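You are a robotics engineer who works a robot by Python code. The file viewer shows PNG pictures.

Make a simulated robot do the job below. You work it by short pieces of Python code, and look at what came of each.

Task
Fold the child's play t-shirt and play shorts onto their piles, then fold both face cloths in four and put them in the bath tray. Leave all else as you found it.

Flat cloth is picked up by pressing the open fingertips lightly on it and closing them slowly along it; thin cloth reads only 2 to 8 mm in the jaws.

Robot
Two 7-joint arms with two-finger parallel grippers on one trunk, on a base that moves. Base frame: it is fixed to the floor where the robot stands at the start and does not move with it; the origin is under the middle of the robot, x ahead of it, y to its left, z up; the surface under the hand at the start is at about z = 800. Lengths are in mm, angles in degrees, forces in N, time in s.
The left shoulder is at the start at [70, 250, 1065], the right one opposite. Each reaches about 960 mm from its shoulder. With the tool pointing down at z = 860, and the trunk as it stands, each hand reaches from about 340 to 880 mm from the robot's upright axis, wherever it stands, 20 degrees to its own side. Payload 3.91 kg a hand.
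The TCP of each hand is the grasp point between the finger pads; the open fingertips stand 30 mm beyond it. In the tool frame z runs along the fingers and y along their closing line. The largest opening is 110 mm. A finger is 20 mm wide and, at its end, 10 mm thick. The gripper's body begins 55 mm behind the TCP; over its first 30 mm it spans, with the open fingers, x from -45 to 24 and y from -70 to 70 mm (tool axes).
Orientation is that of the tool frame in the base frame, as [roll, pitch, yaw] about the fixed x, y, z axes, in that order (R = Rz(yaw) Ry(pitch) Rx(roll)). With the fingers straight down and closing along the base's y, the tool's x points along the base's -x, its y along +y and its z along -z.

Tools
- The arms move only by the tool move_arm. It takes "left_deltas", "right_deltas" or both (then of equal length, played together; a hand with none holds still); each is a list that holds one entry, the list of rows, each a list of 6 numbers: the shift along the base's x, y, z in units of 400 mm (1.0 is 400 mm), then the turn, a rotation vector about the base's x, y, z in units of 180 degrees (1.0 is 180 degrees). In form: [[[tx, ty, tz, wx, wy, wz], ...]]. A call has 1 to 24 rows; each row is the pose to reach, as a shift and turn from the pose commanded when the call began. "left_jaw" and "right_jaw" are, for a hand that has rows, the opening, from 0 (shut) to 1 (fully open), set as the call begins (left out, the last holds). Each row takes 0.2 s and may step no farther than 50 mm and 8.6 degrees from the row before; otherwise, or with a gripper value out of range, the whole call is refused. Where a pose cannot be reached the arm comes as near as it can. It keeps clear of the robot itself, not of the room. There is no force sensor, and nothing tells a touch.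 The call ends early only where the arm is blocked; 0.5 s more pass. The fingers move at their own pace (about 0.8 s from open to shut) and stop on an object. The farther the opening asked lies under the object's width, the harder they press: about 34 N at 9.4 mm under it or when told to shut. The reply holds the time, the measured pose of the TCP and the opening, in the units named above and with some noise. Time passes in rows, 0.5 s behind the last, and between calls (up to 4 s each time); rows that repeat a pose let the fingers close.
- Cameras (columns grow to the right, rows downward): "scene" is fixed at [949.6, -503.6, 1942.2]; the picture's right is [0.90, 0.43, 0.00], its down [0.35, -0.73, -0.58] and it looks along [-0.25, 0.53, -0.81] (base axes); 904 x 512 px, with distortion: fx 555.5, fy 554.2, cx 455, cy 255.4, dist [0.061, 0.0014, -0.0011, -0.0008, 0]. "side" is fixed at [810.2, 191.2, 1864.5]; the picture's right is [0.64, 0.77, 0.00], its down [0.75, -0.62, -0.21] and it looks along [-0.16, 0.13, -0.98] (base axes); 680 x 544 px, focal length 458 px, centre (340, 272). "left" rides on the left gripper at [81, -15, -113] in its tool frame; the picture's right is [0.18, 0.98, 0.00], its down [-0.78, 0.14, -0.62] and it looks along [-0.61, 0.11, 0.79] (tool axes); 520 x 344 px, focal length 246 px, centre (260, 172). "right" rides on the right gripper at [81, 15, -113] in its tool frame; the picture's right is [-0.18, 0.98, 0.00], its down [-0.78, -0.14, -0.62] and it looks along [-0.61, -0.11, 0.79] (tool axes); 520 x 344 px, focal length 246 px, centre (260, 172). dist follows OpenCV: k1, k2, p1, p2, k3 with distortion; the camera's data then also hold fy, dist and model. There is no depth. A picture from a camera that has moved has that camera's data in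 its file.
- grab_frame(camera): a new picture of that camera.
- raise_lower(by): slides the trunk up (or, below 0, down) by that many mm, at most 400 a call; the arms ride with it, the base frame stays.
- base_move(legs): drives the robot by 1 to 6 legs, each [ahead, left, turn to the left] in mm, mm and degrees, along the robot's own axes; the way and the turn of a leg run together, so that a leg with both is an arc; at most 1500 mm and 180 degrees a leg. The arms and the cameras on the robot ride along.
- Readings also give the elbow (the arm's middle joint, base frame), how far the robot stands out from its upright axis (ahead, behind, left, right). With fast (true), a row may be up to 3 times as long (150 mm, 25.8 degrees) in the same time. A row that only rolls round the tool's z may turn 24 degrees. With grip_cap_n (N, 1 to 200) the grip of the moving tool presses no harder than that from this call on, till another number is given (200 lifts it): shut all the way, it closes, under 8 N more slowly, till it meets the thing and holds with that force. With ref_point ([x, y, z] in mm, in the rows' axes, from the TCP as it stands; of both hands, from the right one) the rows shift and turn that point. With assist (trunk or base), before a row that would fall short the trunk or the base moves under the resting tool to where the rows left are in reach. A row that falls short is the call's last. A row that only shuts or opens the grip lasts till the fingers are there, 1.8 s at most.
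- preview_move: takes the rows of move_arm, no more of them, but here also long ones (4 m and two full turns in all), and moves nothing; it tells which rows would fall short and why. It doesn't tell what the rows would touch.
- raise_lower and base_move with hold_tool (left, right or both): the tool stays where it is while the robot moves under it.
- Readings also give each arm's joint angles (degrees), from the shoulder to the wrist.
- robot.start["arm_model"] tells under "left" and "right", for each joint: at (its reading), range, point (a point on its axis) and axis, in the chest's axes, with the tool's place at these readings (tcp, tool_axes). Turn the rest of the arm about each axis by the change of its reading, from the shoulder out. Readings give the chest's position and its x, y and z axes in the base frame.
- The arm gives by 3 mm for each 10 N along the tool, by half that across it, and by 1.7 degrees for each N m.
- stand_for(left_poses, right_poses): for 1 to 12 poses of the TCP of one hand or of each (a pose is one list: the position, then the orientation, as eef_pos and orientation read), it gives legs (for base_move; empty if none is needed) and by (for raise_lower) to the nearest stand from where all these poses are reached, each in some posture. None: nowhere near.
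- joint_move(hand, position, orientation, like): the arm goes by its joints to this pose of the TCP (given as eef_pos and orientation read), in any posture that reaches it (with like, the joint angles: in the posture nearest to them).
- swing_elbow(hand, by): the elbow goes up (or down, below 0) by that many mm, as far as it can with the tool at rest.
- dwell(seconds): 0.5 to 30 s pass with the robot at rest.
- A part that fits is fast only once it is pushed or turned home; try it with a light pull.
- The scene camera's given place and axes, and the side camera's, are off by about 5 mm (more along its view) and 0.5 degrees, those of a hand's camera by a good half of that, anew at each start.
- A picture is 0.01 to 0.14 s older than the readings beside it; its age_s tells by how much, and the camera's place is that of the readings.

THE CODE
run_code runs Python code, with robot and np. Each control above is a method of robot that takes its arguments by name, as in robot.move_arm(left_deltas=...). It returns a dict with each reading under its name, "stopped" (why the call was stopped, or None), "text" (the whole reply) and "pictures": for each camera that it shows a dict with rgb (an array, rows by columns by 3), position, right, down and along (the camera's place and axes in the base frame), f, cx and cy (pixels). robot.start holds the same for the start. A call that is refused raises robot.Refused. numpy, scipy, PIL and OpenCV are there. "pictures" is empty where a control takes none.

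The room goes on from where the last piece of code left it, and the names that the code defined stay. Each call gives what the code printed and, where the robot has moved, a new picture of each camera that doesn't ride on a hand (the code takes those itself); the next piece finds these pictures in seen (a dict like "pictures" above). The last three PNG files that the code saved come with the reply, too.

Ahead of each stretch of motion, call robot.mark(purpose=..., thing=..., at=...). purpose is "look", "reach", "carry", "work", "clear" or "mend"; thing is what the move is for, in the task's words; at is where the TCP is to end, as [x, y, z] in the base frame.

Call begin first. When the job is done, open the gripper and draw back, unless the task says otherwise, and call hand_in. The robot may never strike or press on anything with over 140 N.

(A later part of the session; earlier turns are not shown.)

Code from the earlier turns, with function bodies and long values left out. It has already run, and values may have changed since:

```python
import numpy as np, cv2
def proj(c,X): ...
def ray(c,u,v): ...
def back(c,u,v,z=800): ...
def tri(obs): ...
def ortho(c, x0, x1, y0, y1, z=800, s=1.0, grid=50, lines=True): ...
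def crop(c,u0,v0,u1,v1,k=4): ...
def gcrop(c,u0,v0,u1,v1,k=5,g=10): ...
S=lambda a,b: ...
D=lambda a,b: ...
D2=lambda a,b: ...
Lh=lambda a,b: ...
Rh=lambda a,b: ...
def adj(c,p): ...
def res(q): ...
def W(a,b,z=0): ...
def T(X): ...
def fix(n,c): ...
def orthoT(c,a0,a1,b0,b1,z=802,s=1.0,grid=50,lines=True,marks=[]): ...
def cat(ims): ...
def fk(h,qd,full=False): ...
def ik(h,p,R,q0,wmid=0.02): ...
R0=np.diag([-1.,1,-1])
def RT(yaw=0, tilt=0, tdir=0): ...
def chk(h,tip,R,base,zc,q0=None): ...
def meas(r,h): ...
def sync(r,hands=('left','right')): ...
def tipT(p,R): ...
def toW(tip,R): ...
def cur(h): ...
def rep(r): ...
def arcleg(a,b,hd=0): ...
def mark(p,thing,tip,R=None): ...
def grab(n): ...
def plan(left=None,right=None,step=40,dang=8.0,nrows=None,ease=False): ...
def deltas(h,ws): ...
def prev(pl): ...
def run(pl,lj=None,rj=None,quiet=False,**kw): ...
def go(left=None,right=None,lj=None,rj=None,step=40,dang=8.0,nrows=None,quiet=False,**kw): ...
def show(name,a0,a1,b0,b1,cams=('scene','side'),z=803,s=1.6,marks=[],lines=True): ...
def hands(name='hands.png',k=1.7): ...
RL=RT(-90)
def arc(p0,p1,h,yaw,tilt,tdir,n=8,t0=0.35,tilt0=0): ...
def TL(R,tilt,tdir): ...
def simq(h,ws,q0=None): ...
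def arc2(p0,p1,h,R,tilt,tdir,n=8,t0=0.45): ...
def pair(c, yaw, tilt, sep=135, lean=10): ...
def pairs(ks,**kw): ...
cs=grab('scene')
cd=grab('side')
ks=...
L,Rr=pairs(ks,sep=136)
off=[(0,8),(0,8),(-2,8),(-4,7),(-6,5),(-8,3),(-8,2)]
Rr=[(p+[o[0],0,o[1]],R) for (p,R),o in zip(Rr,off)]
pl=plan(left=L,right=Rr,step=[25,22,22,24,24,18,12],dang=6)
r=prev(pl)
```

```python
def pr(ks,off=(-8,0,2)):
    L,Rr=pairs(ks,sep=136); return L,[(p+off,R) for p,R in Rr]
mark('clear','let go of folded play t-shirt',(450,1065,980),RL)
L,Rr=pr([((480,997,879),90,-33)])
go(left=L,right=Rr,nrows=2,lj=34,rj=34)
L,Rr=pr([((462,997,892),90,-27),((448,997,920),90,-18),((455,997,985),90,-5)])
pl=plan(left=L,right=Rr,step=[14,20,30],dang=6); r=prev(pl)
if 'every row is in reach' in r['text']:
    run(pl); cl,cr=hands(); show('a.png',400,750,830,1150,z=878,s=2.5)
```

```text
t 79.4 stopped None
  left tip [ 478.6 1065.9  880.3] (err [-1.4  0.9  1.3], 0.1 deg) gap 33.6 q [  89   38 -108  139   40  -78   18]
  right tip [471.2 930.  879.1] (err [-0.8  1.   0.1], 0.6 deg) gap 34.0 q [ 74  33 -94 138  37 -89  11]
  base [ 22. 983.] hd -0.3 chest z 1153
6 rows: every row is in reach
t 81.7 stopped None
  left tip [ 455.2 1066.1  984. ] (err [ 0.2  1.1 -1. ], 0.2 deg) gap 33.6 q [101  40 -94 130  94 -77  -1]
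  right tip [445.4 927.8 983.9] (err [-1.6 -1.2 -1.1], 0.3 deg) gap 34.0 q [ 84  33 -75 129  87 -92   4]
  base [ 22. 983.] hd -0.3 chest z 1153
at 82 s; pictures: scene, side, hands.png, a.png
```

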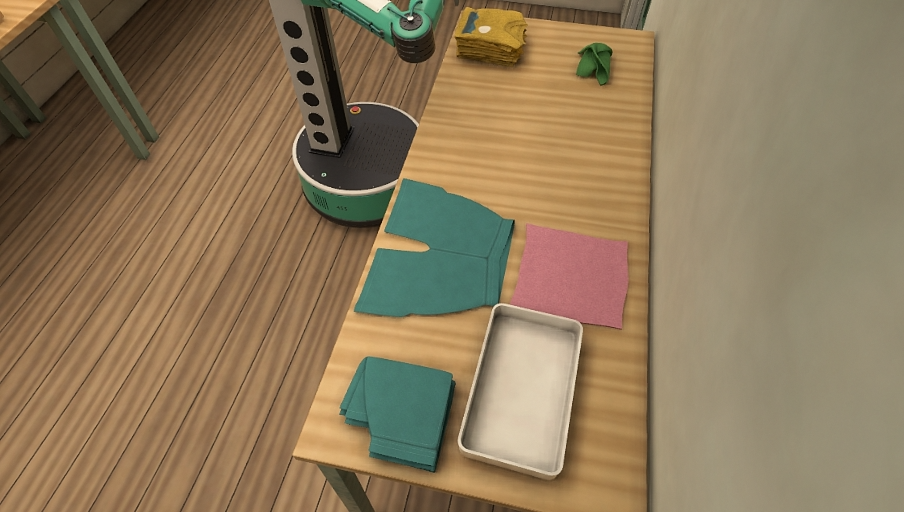

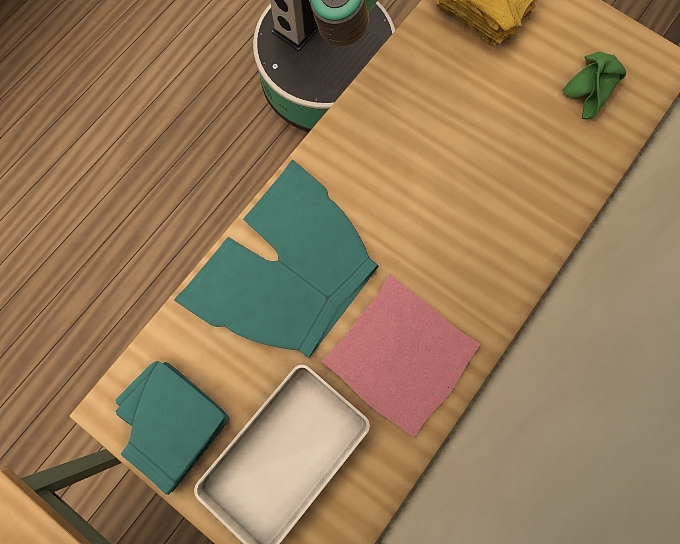

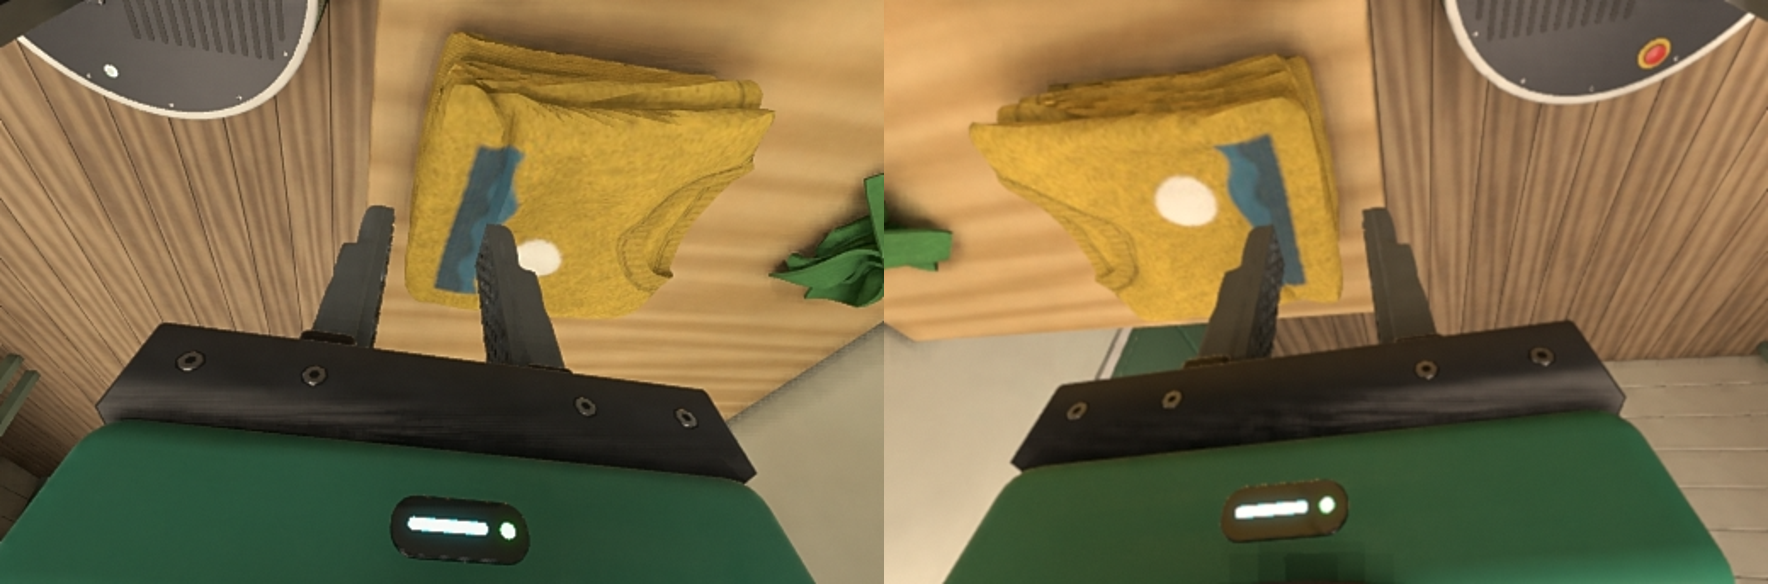

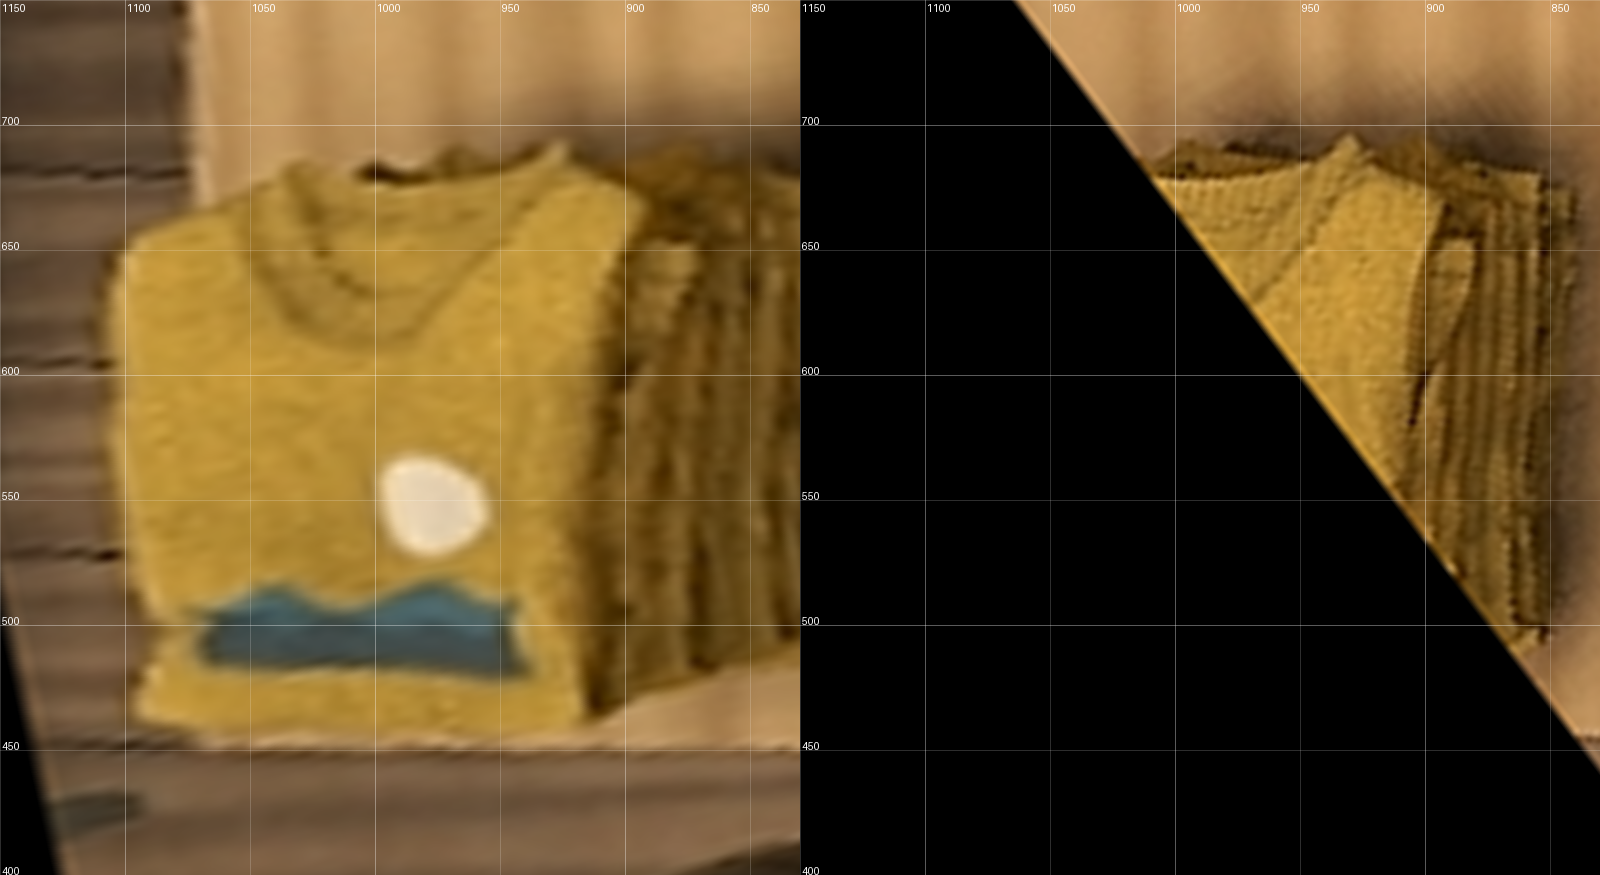

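```python
mark('reach','play shorts, left waist and hem corners',(744,230,800),R0)
leg=arcleg(75,100); r=robot.base_move(legs=[leg]); sync(r); rep(r)
Rz0=RT(0)
L=[((640,215,930),RT(-45,5,-90)),((740,230,850),RT(-4)),((744,230,826),Rz0)]
Rr=[((480,170,930),RT(45,5,90)),((461,308,850),RT(4)),((460,314,826),Rz0)]
pl=plan(left=L,right=Rr,step=[40,40,20]); r=prev(pl)
if 'every row is in reach' in r['text']:
    run(pl,lj=30,rj=30); cl,cr=hands()
    cat([orthoT(cl,660,820,150,310,z=804,s=5,grid=10,lines=False,marks=[(744,215),(744,245)]),orthoT(cr,400,560,240,400,z=804,s=5,grid=10,lines=False,marks=[(460,299),(460,329)])]).save('b.png')
```

```text
t 86.4 stopped None
  left tip [509.6 195.5 984.3] (err [0. 0. 0.], 0.0 deg) gap 33.6 q [101  40 -94 130  94 -77  -1]
  right tip [496.9  57.2 984.4] (err [0. 0. 0.], 0.0 deg) gap 34.0 q [ 84  33 -75 129  87 -92   4]
  base [ 75. 106.] hd 0.0 chest z 1154
13 rows: every row is in reach
t 90.1 stopped None
  left tip [742.5 229.9 828.1] (err [-1.5 -0.1  2.1], 0.1 deg) gap 30.2 q [  89   25 -104   80   91  -75   55]
  right tip [458.7 313.7 827.6] (err [-1.3 -0.3  1.6], 0.2 deg) gap 29.9 q [ 72 -10 -91  93  72 -93 102]
  base [ 75. 106.] hd 0.0 chest z 1153
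at 90 s; pictures: scene, side, hands.png, b.png
```

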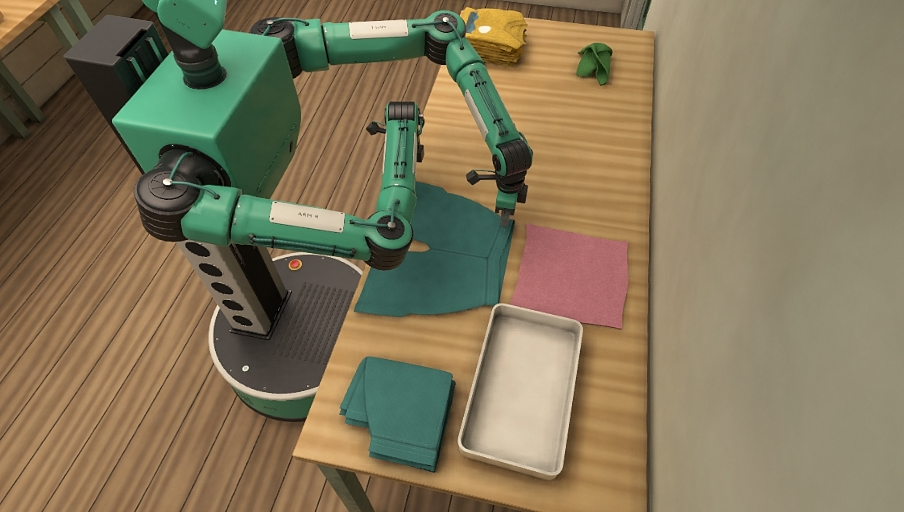

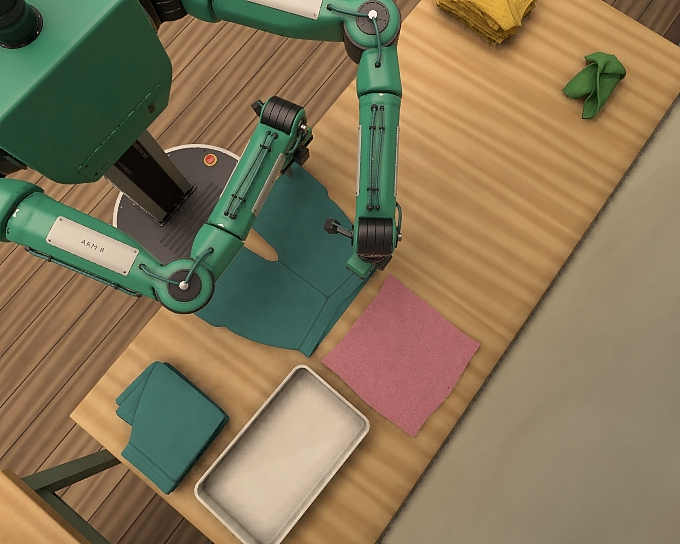

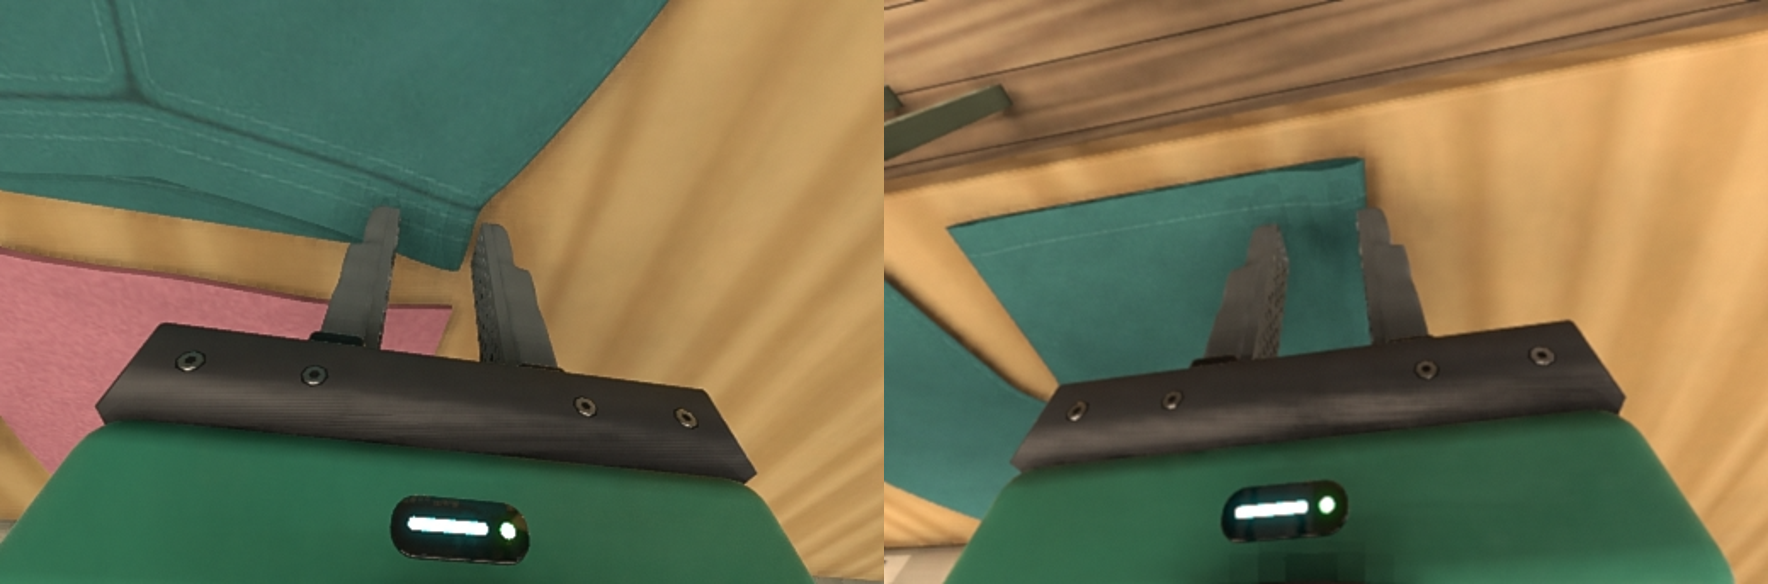

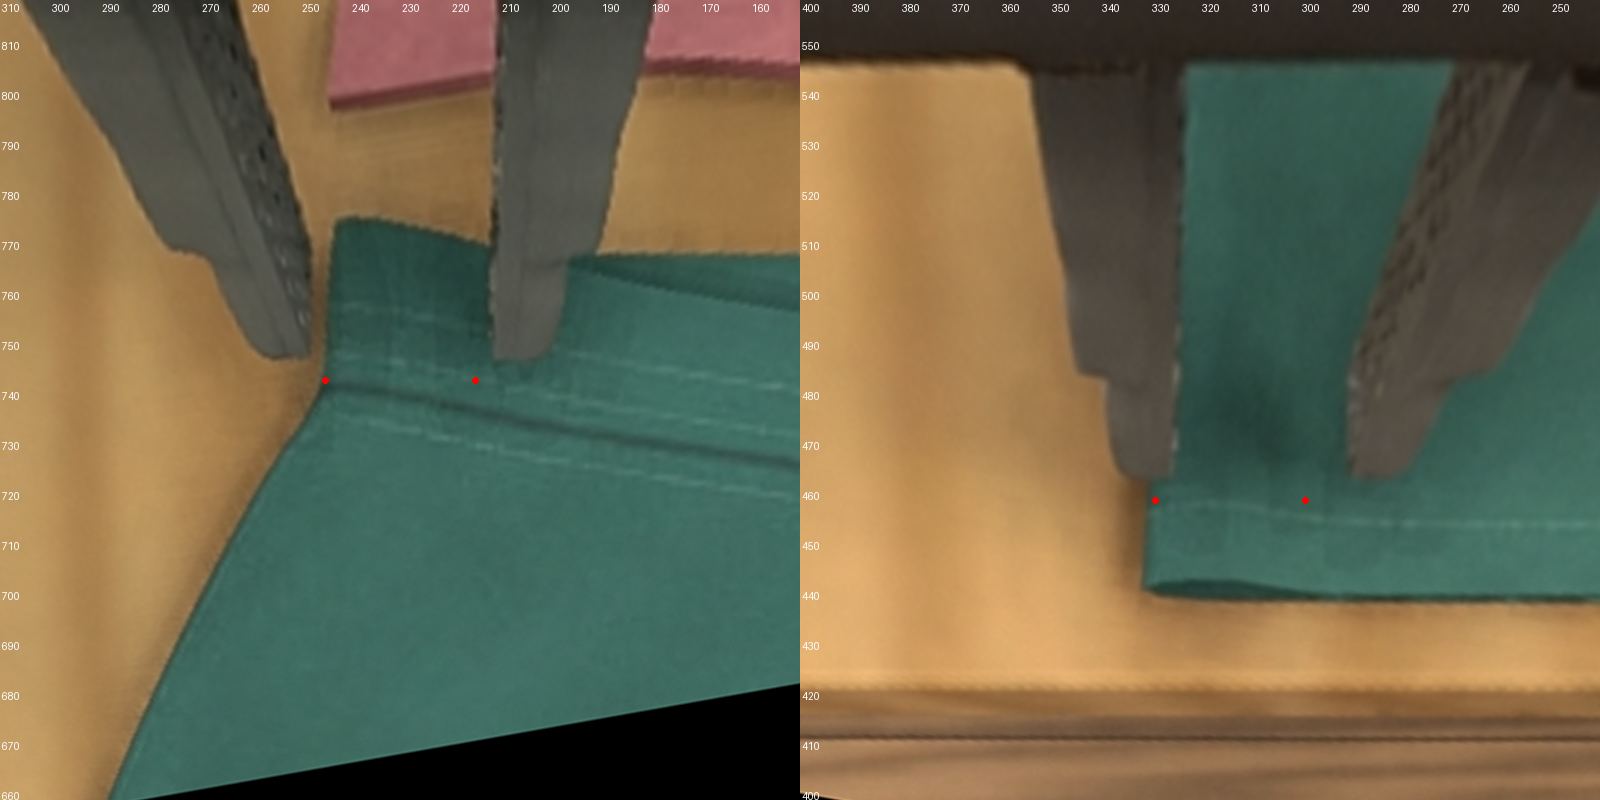

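```python
go(left=[((745,227,798.5),Rz0)],right=[((460,312,799),Rz0)],step=9)
go(left=[((745,214,798.5),Rz0)],right=[((460,299,799),Rz0)],nrows=9,lj=0,rj=0,grip_cap_n=7)
cl,cr=hands(); show('a.png',400,820,-150,370,s=1.6)
```

```text
t 91.3 stopped None
  left tip [744.2 226.6 803.4] (err [-0.8 -0.4  4.9], 0.2 deg) gap 30.2 q [  87   24 -105   78   90  -74   55]
  right tip [460.4 312.  802.7] (err [0.4 0.  3.7], 0.3 deg) gap 29.9 q [ 70 -10 -93  92  71 -92 102]
  base [ 75. 106.] hd 0.0 chest z 1154
t 93.5 stopped None
  left tip [745.5 214.8 802.6] (err [0.5 0.8 4.1], 0.1 deg) gap 8.8 q [  87   23 -104   77   90  -74   55]
  right tip [461.5 299.4 803.2] (err [1.5 0.4 4.2], 0.4 deg) gap 1.9 q [ 70  -8 -92  94  70 -91 102]
  base [ 75. 106.] hd 0.0 chest z 1154
at 93 s; pictures: scene, side, hands.png, a.png
```

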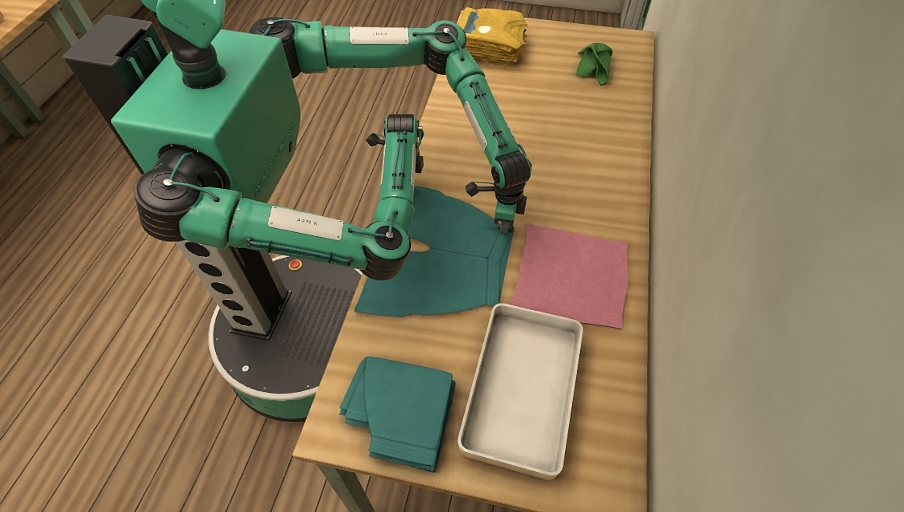

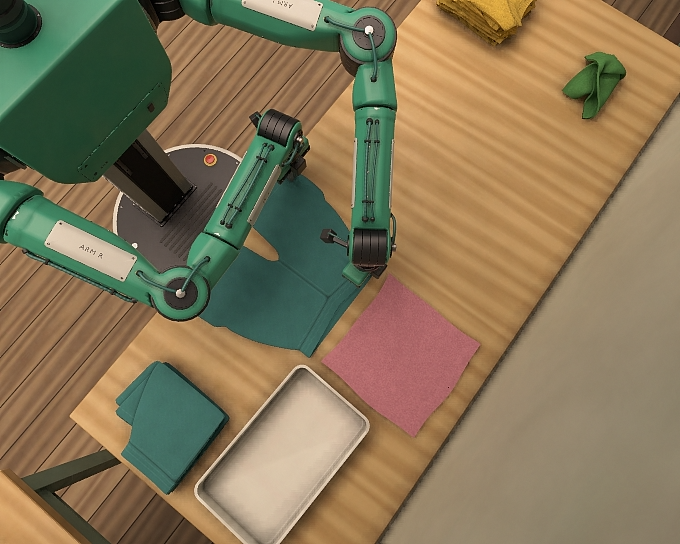

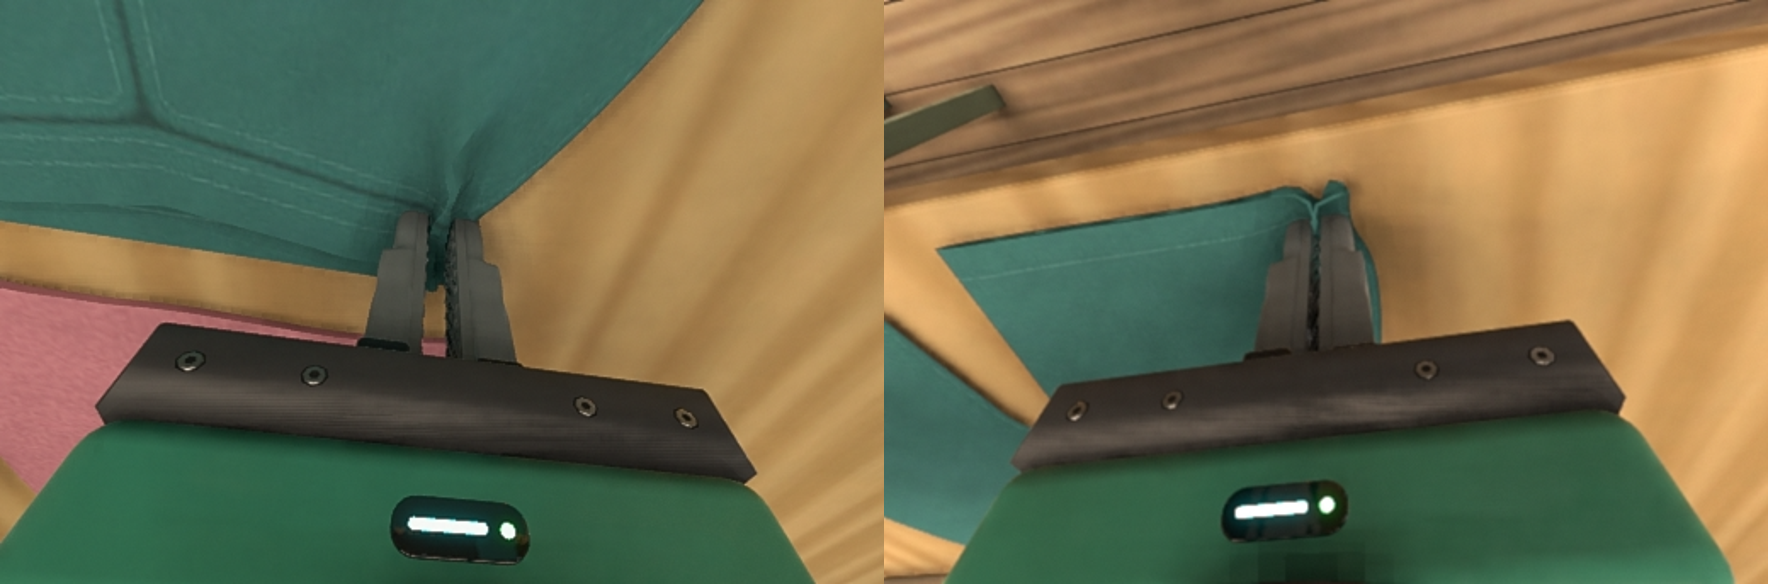

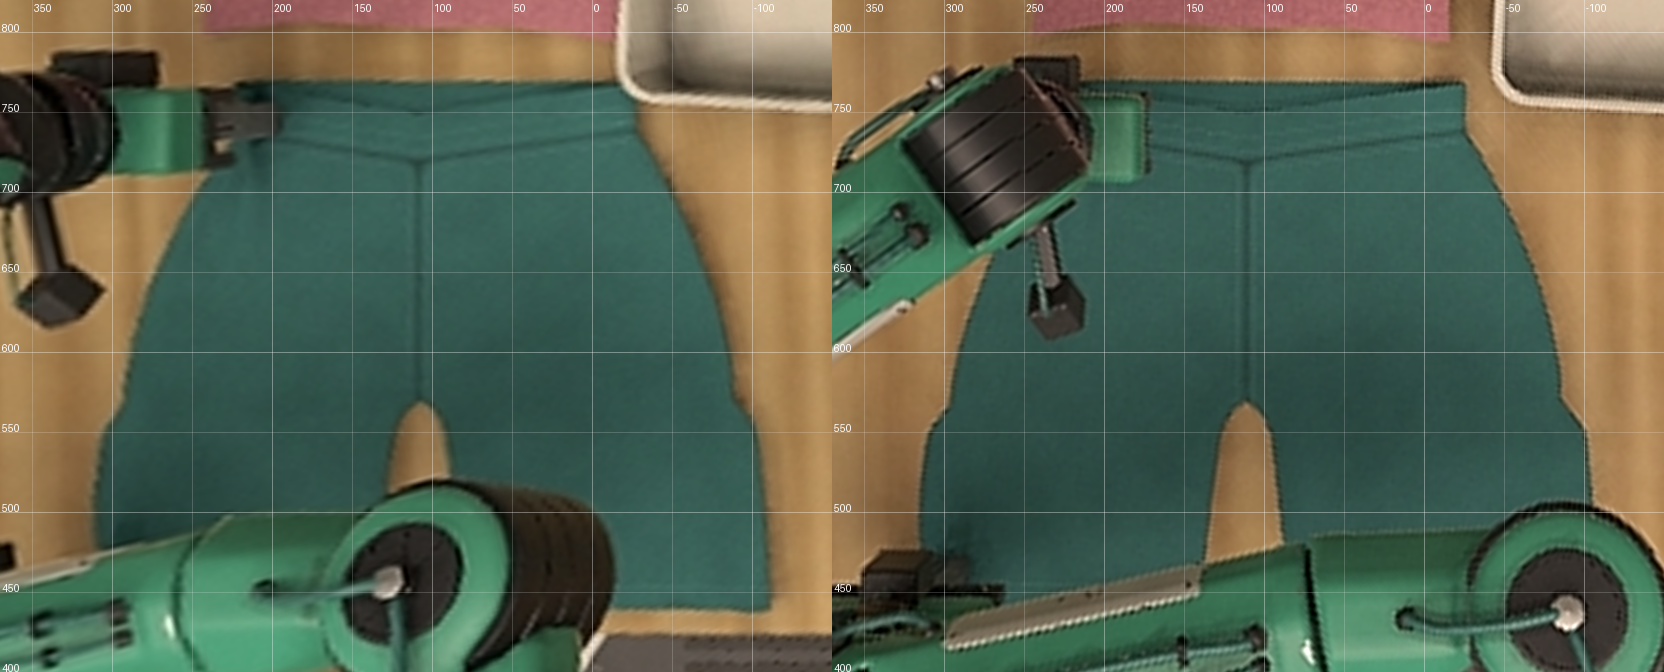

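```python
def tent(p0,p1,h,R,tilt,tdir,n=10,t0=0.5,k=0.13,tilt0=0):
    p0=np.array(p0,float);p1=np.array(p1,float);out=[]
    for i in range(1,n+1):
        th=np.pi*i/n; rr=1-k*np.sin(2*th)**2
        f=(1-rr*np.cos(th))/2
        p=p0+(p1-p0)*f; p[2]+=h*rr*np.sin(th)
        g=np.clip((i/n-t0)/(1-t0),0,1); out.append([p,TL(R,tilt0+(tilt-tilt0)*g,tdir)])
    return out
L=[((745,213,799.5),Rz0)]+tent((745,214,799),(745,12,815),92,Rz0,22,90)
Rr=[((460,298,800),Rz0)]+tent((460,299,799),(461,-72,816),176,Rz0,32,90)
pl=plan(left=L,right=Rr,step=[1.5]+[30]*8+[25,20],dang=6); r=prev(pl)
if 'every row is in reach' in r['text']:
    mark('work','fold play shorts leg onto leg',(745,12,815),L[-1][1])
    run(pl,lj=0,rj=0,grip_cap_n=34); cl,cr=hands(); show('a.png',400,820,-150,370,s=1.6,z=806)
```

```text
21 rows: every row is in reach
t 98.9 stopped None
  left tip [742.3  10.3 815.5] (err [-2.7 -1.7  0.5], 0.2 deg) gap 8.0 q [  85  -19 -110   36   90  -93   56]
  right tip [460.4 -72.4 817. ] (err [-0.6 -0.4  1. ], 0.1 deg) gap 2.1 q [ 53  69 -77 132  82 -55  57]
  base [ 75. 106.] hd 0.0 chest z 1154
at 99 s; pictures: scene, side, hands.png, a.png
```

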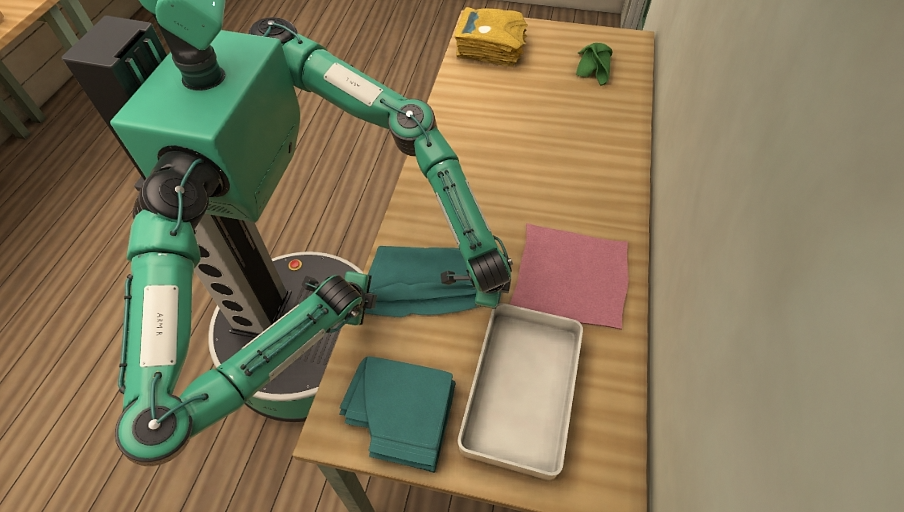

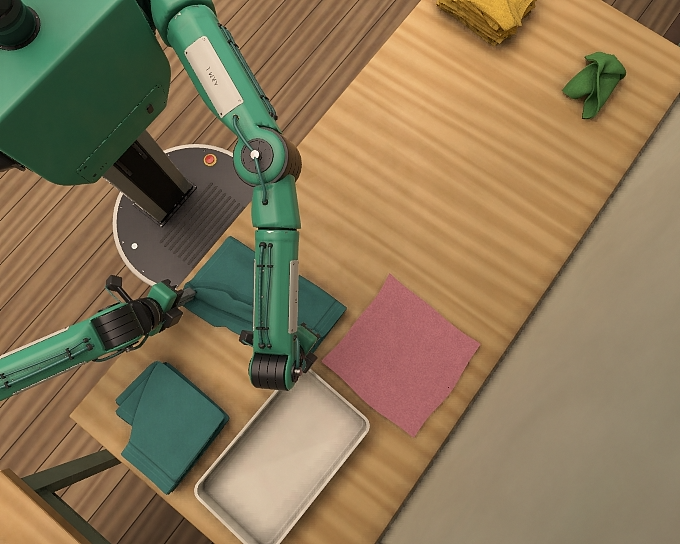

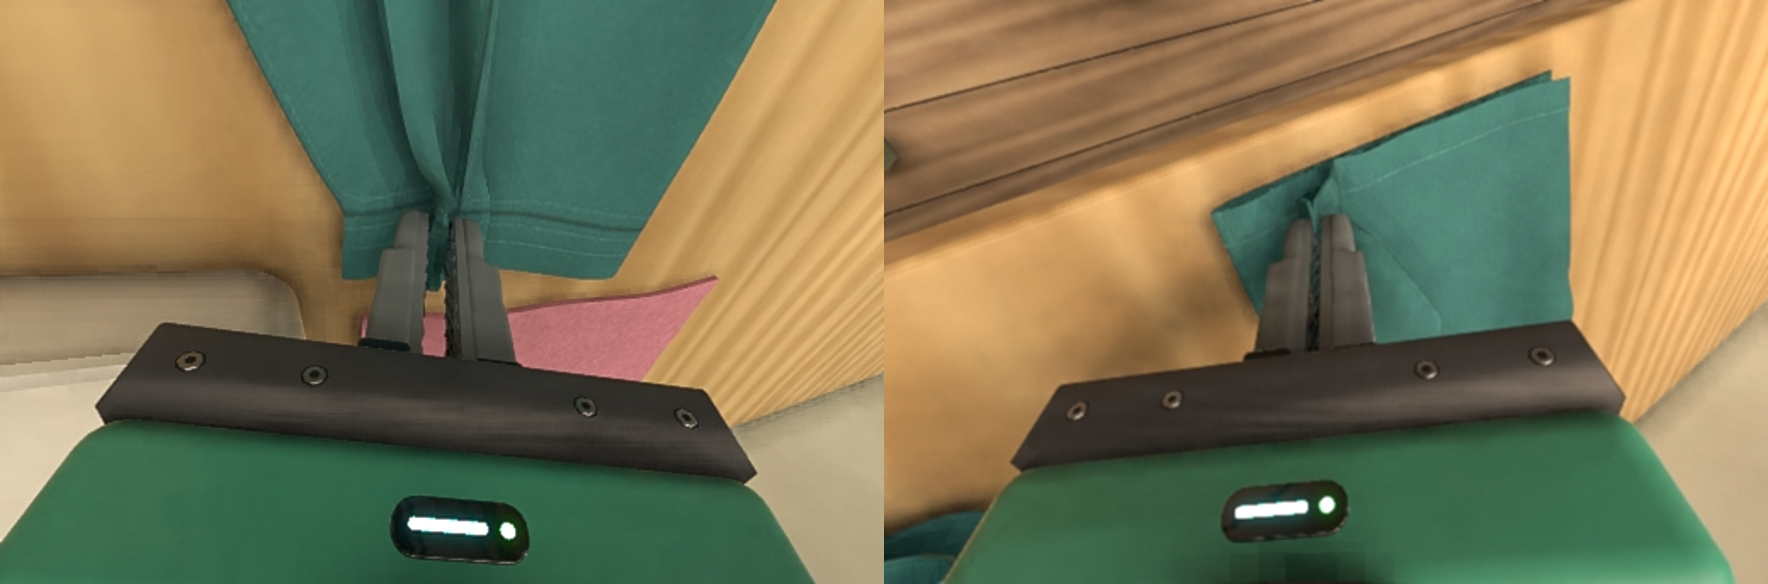

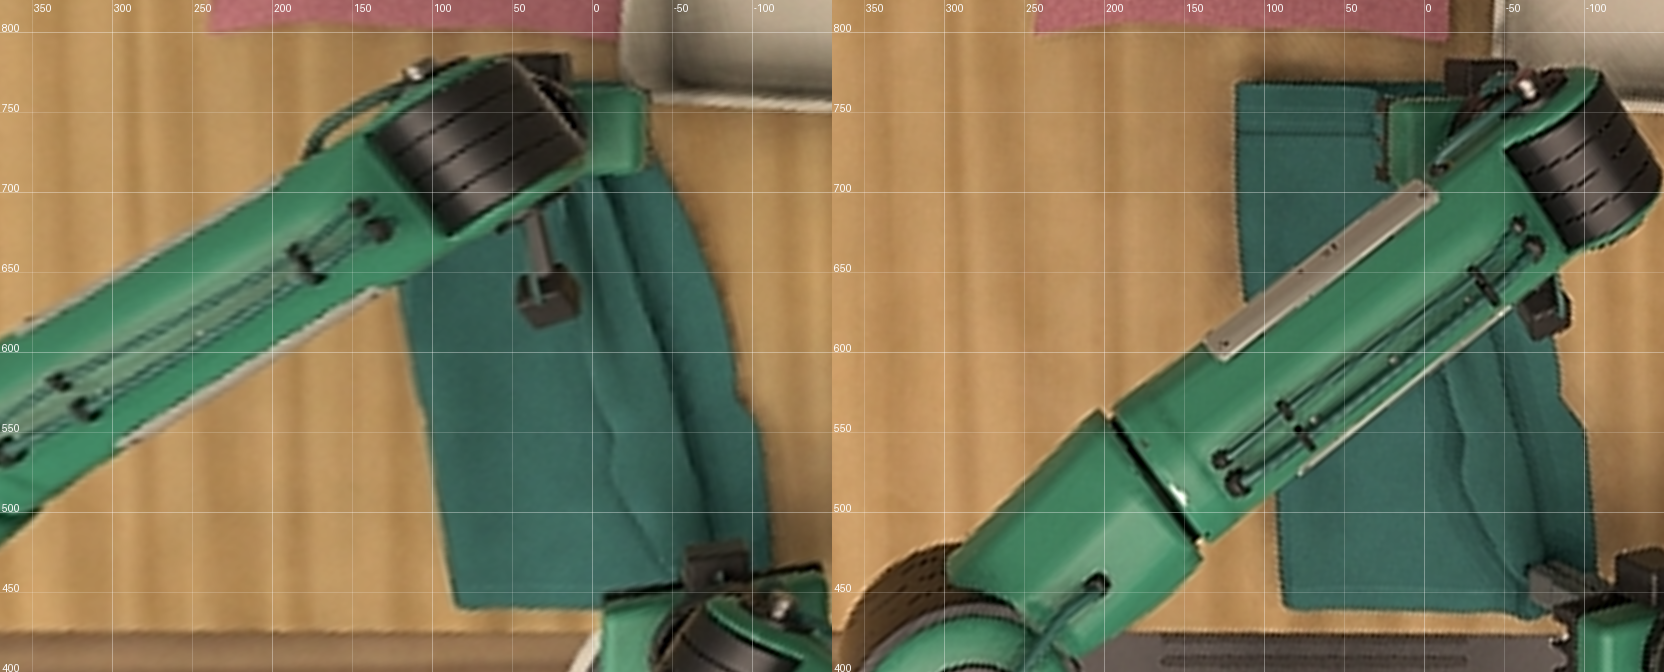

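```python
mark('work','let go and smooth the side of play shorts',(735,-8,822),L[-1][1])
go(left=[((743,-8,820),TL(Rz0,20,90))],right=[((461,-92,824),TL(Rz0,28,90))],nrows=3,lj=26,rj=26)
cl,cr=hands(); show('a.png',400,820,-150,200,s=2.2,z=808)
```

```text
t 100.0 stopped None
  left tip [742.1  -8.7 819.5] (err [-0.9 -0.7 -0.5], 0.4 deg) gap 26.7 q [  85  -21 -109   33   90  -93   55]
  right tip [462.3 -92.7 825.5] (err [ 1.3 -0.7  1.5], 0.2 deg) gap 26.0 q [ 55  70 -77 133  83 -59  58]
  base [ 75. 106.] hd 0.0 chest z 1154
at 100 s; pictures: scene, side, hands.png, a.png
```

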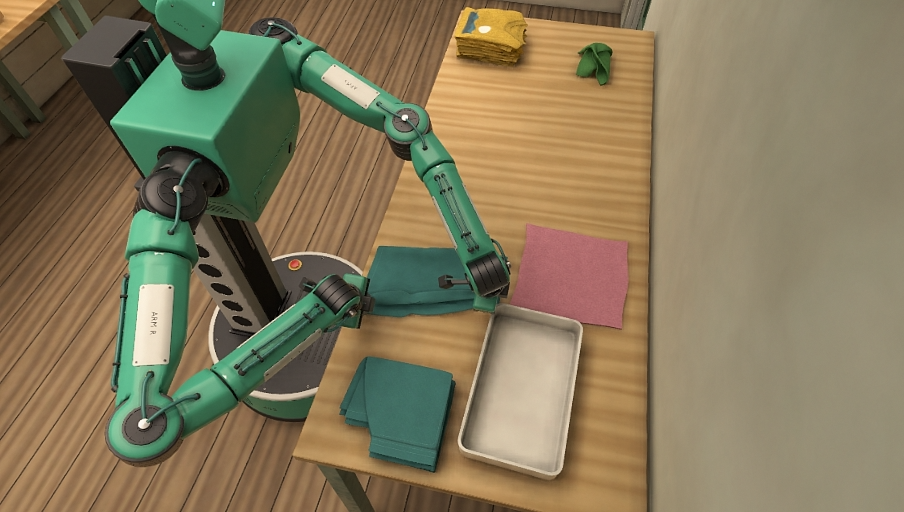

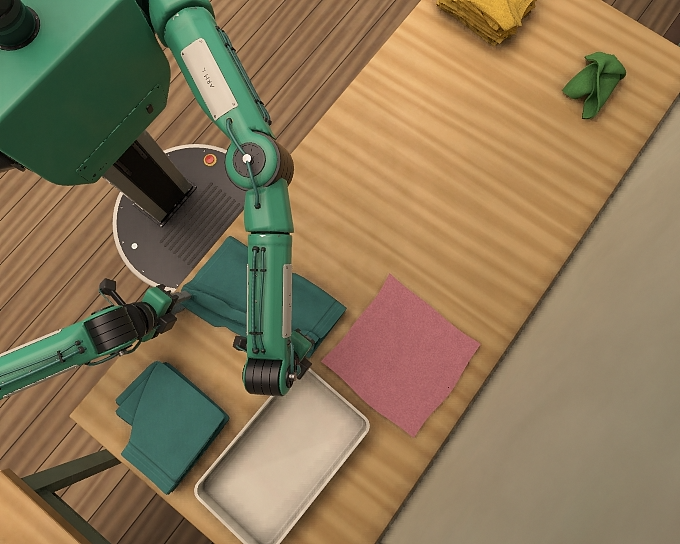

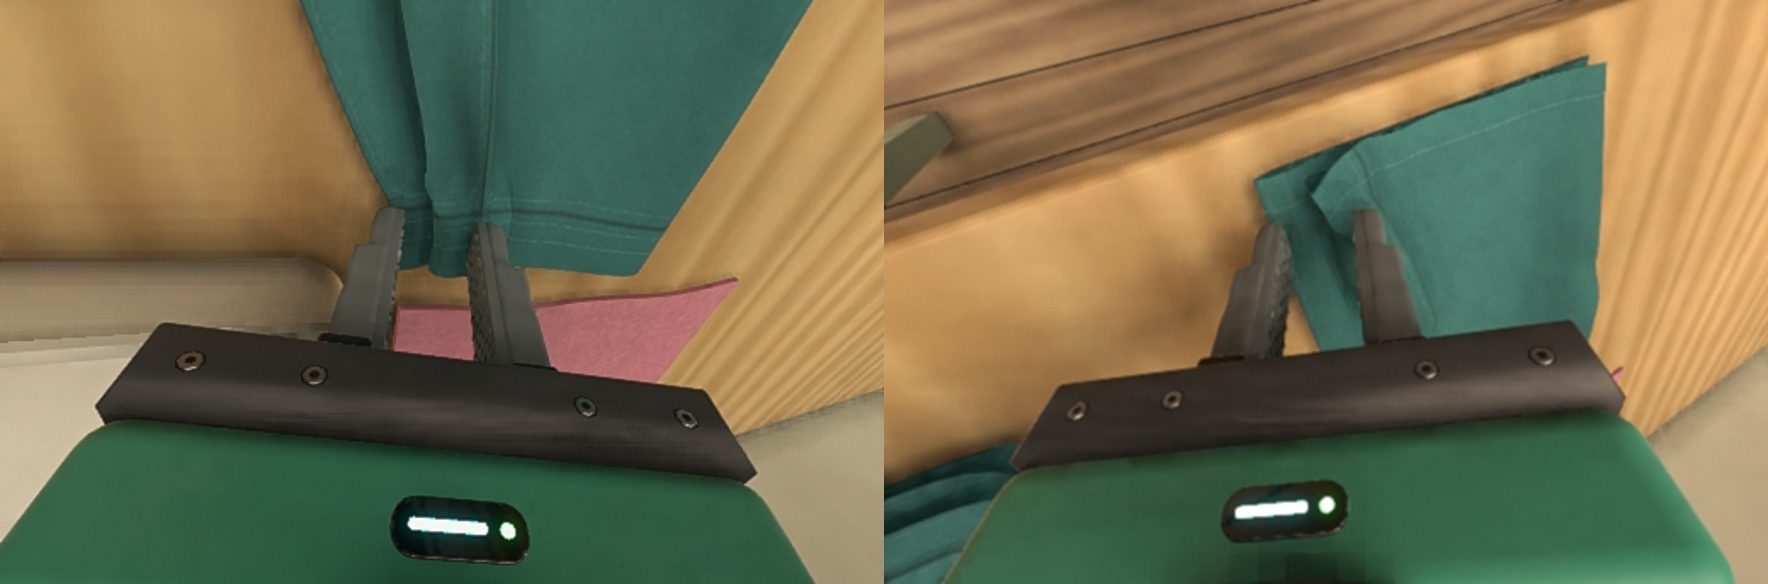

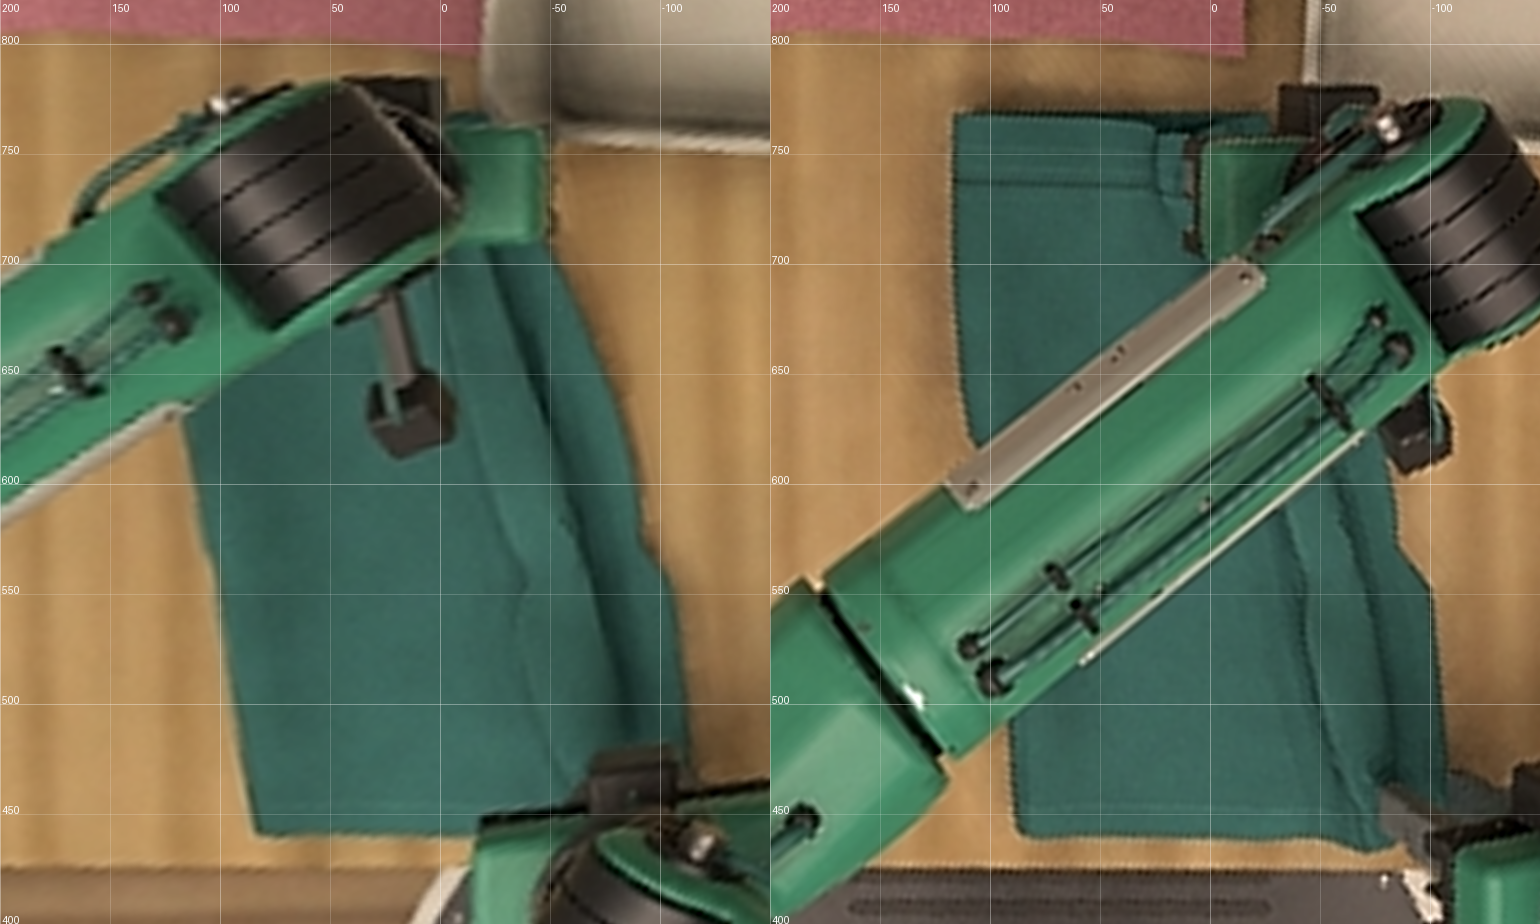

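```python
L=[((735,-4,842),TL(Rz0,12,90)),((700,36,840),Rz0),((690,42,822),Rz0),((690,36,811),Rz0),((688,-15,810.5),Rz0),((686,-62,810.5),Rz0),((670,-75,850),Rz0)]
Rr=[((465,-85,846),TL(Rz0,16,90)),((500,-22,840),Rz0),((508,-10,822),Rz0),((508,-16,810),Rz0),((508,-67,809.5),Rz0),((508,-120,809.5),Rz0),((500,-135,850),Rz0)]
pl=plan(left=L,right=Rr,step=[25,35,20,10,16,16,30]); r=prev(pl)
if 'every row is in reach' in r['text']:
    run(pl); cl,cr=hands(); show('a.png',400,820,-150,200,s=2.2,z=808)
```

```text
15 rows: every row is in reach
t 103.5 stopped None
  left tip [668.2 -76.2 849.4] (err [-1.8 -1.2 -0.6], 0.3 deg) gap 26.7 q [  88  -10 -101   62   93  -80   72]
  right tip [ 502.3 -134.4  849.3] (err [ 2.3  0.6 -0.7], 0.2 deg) gap 26.0 q [ 70  59 -81 130  76 -90  70]
  base [ 75. 106.] hd 0.0 chest z 1152
at 104 s; pictures: scene, side, hands.png, a.png
```

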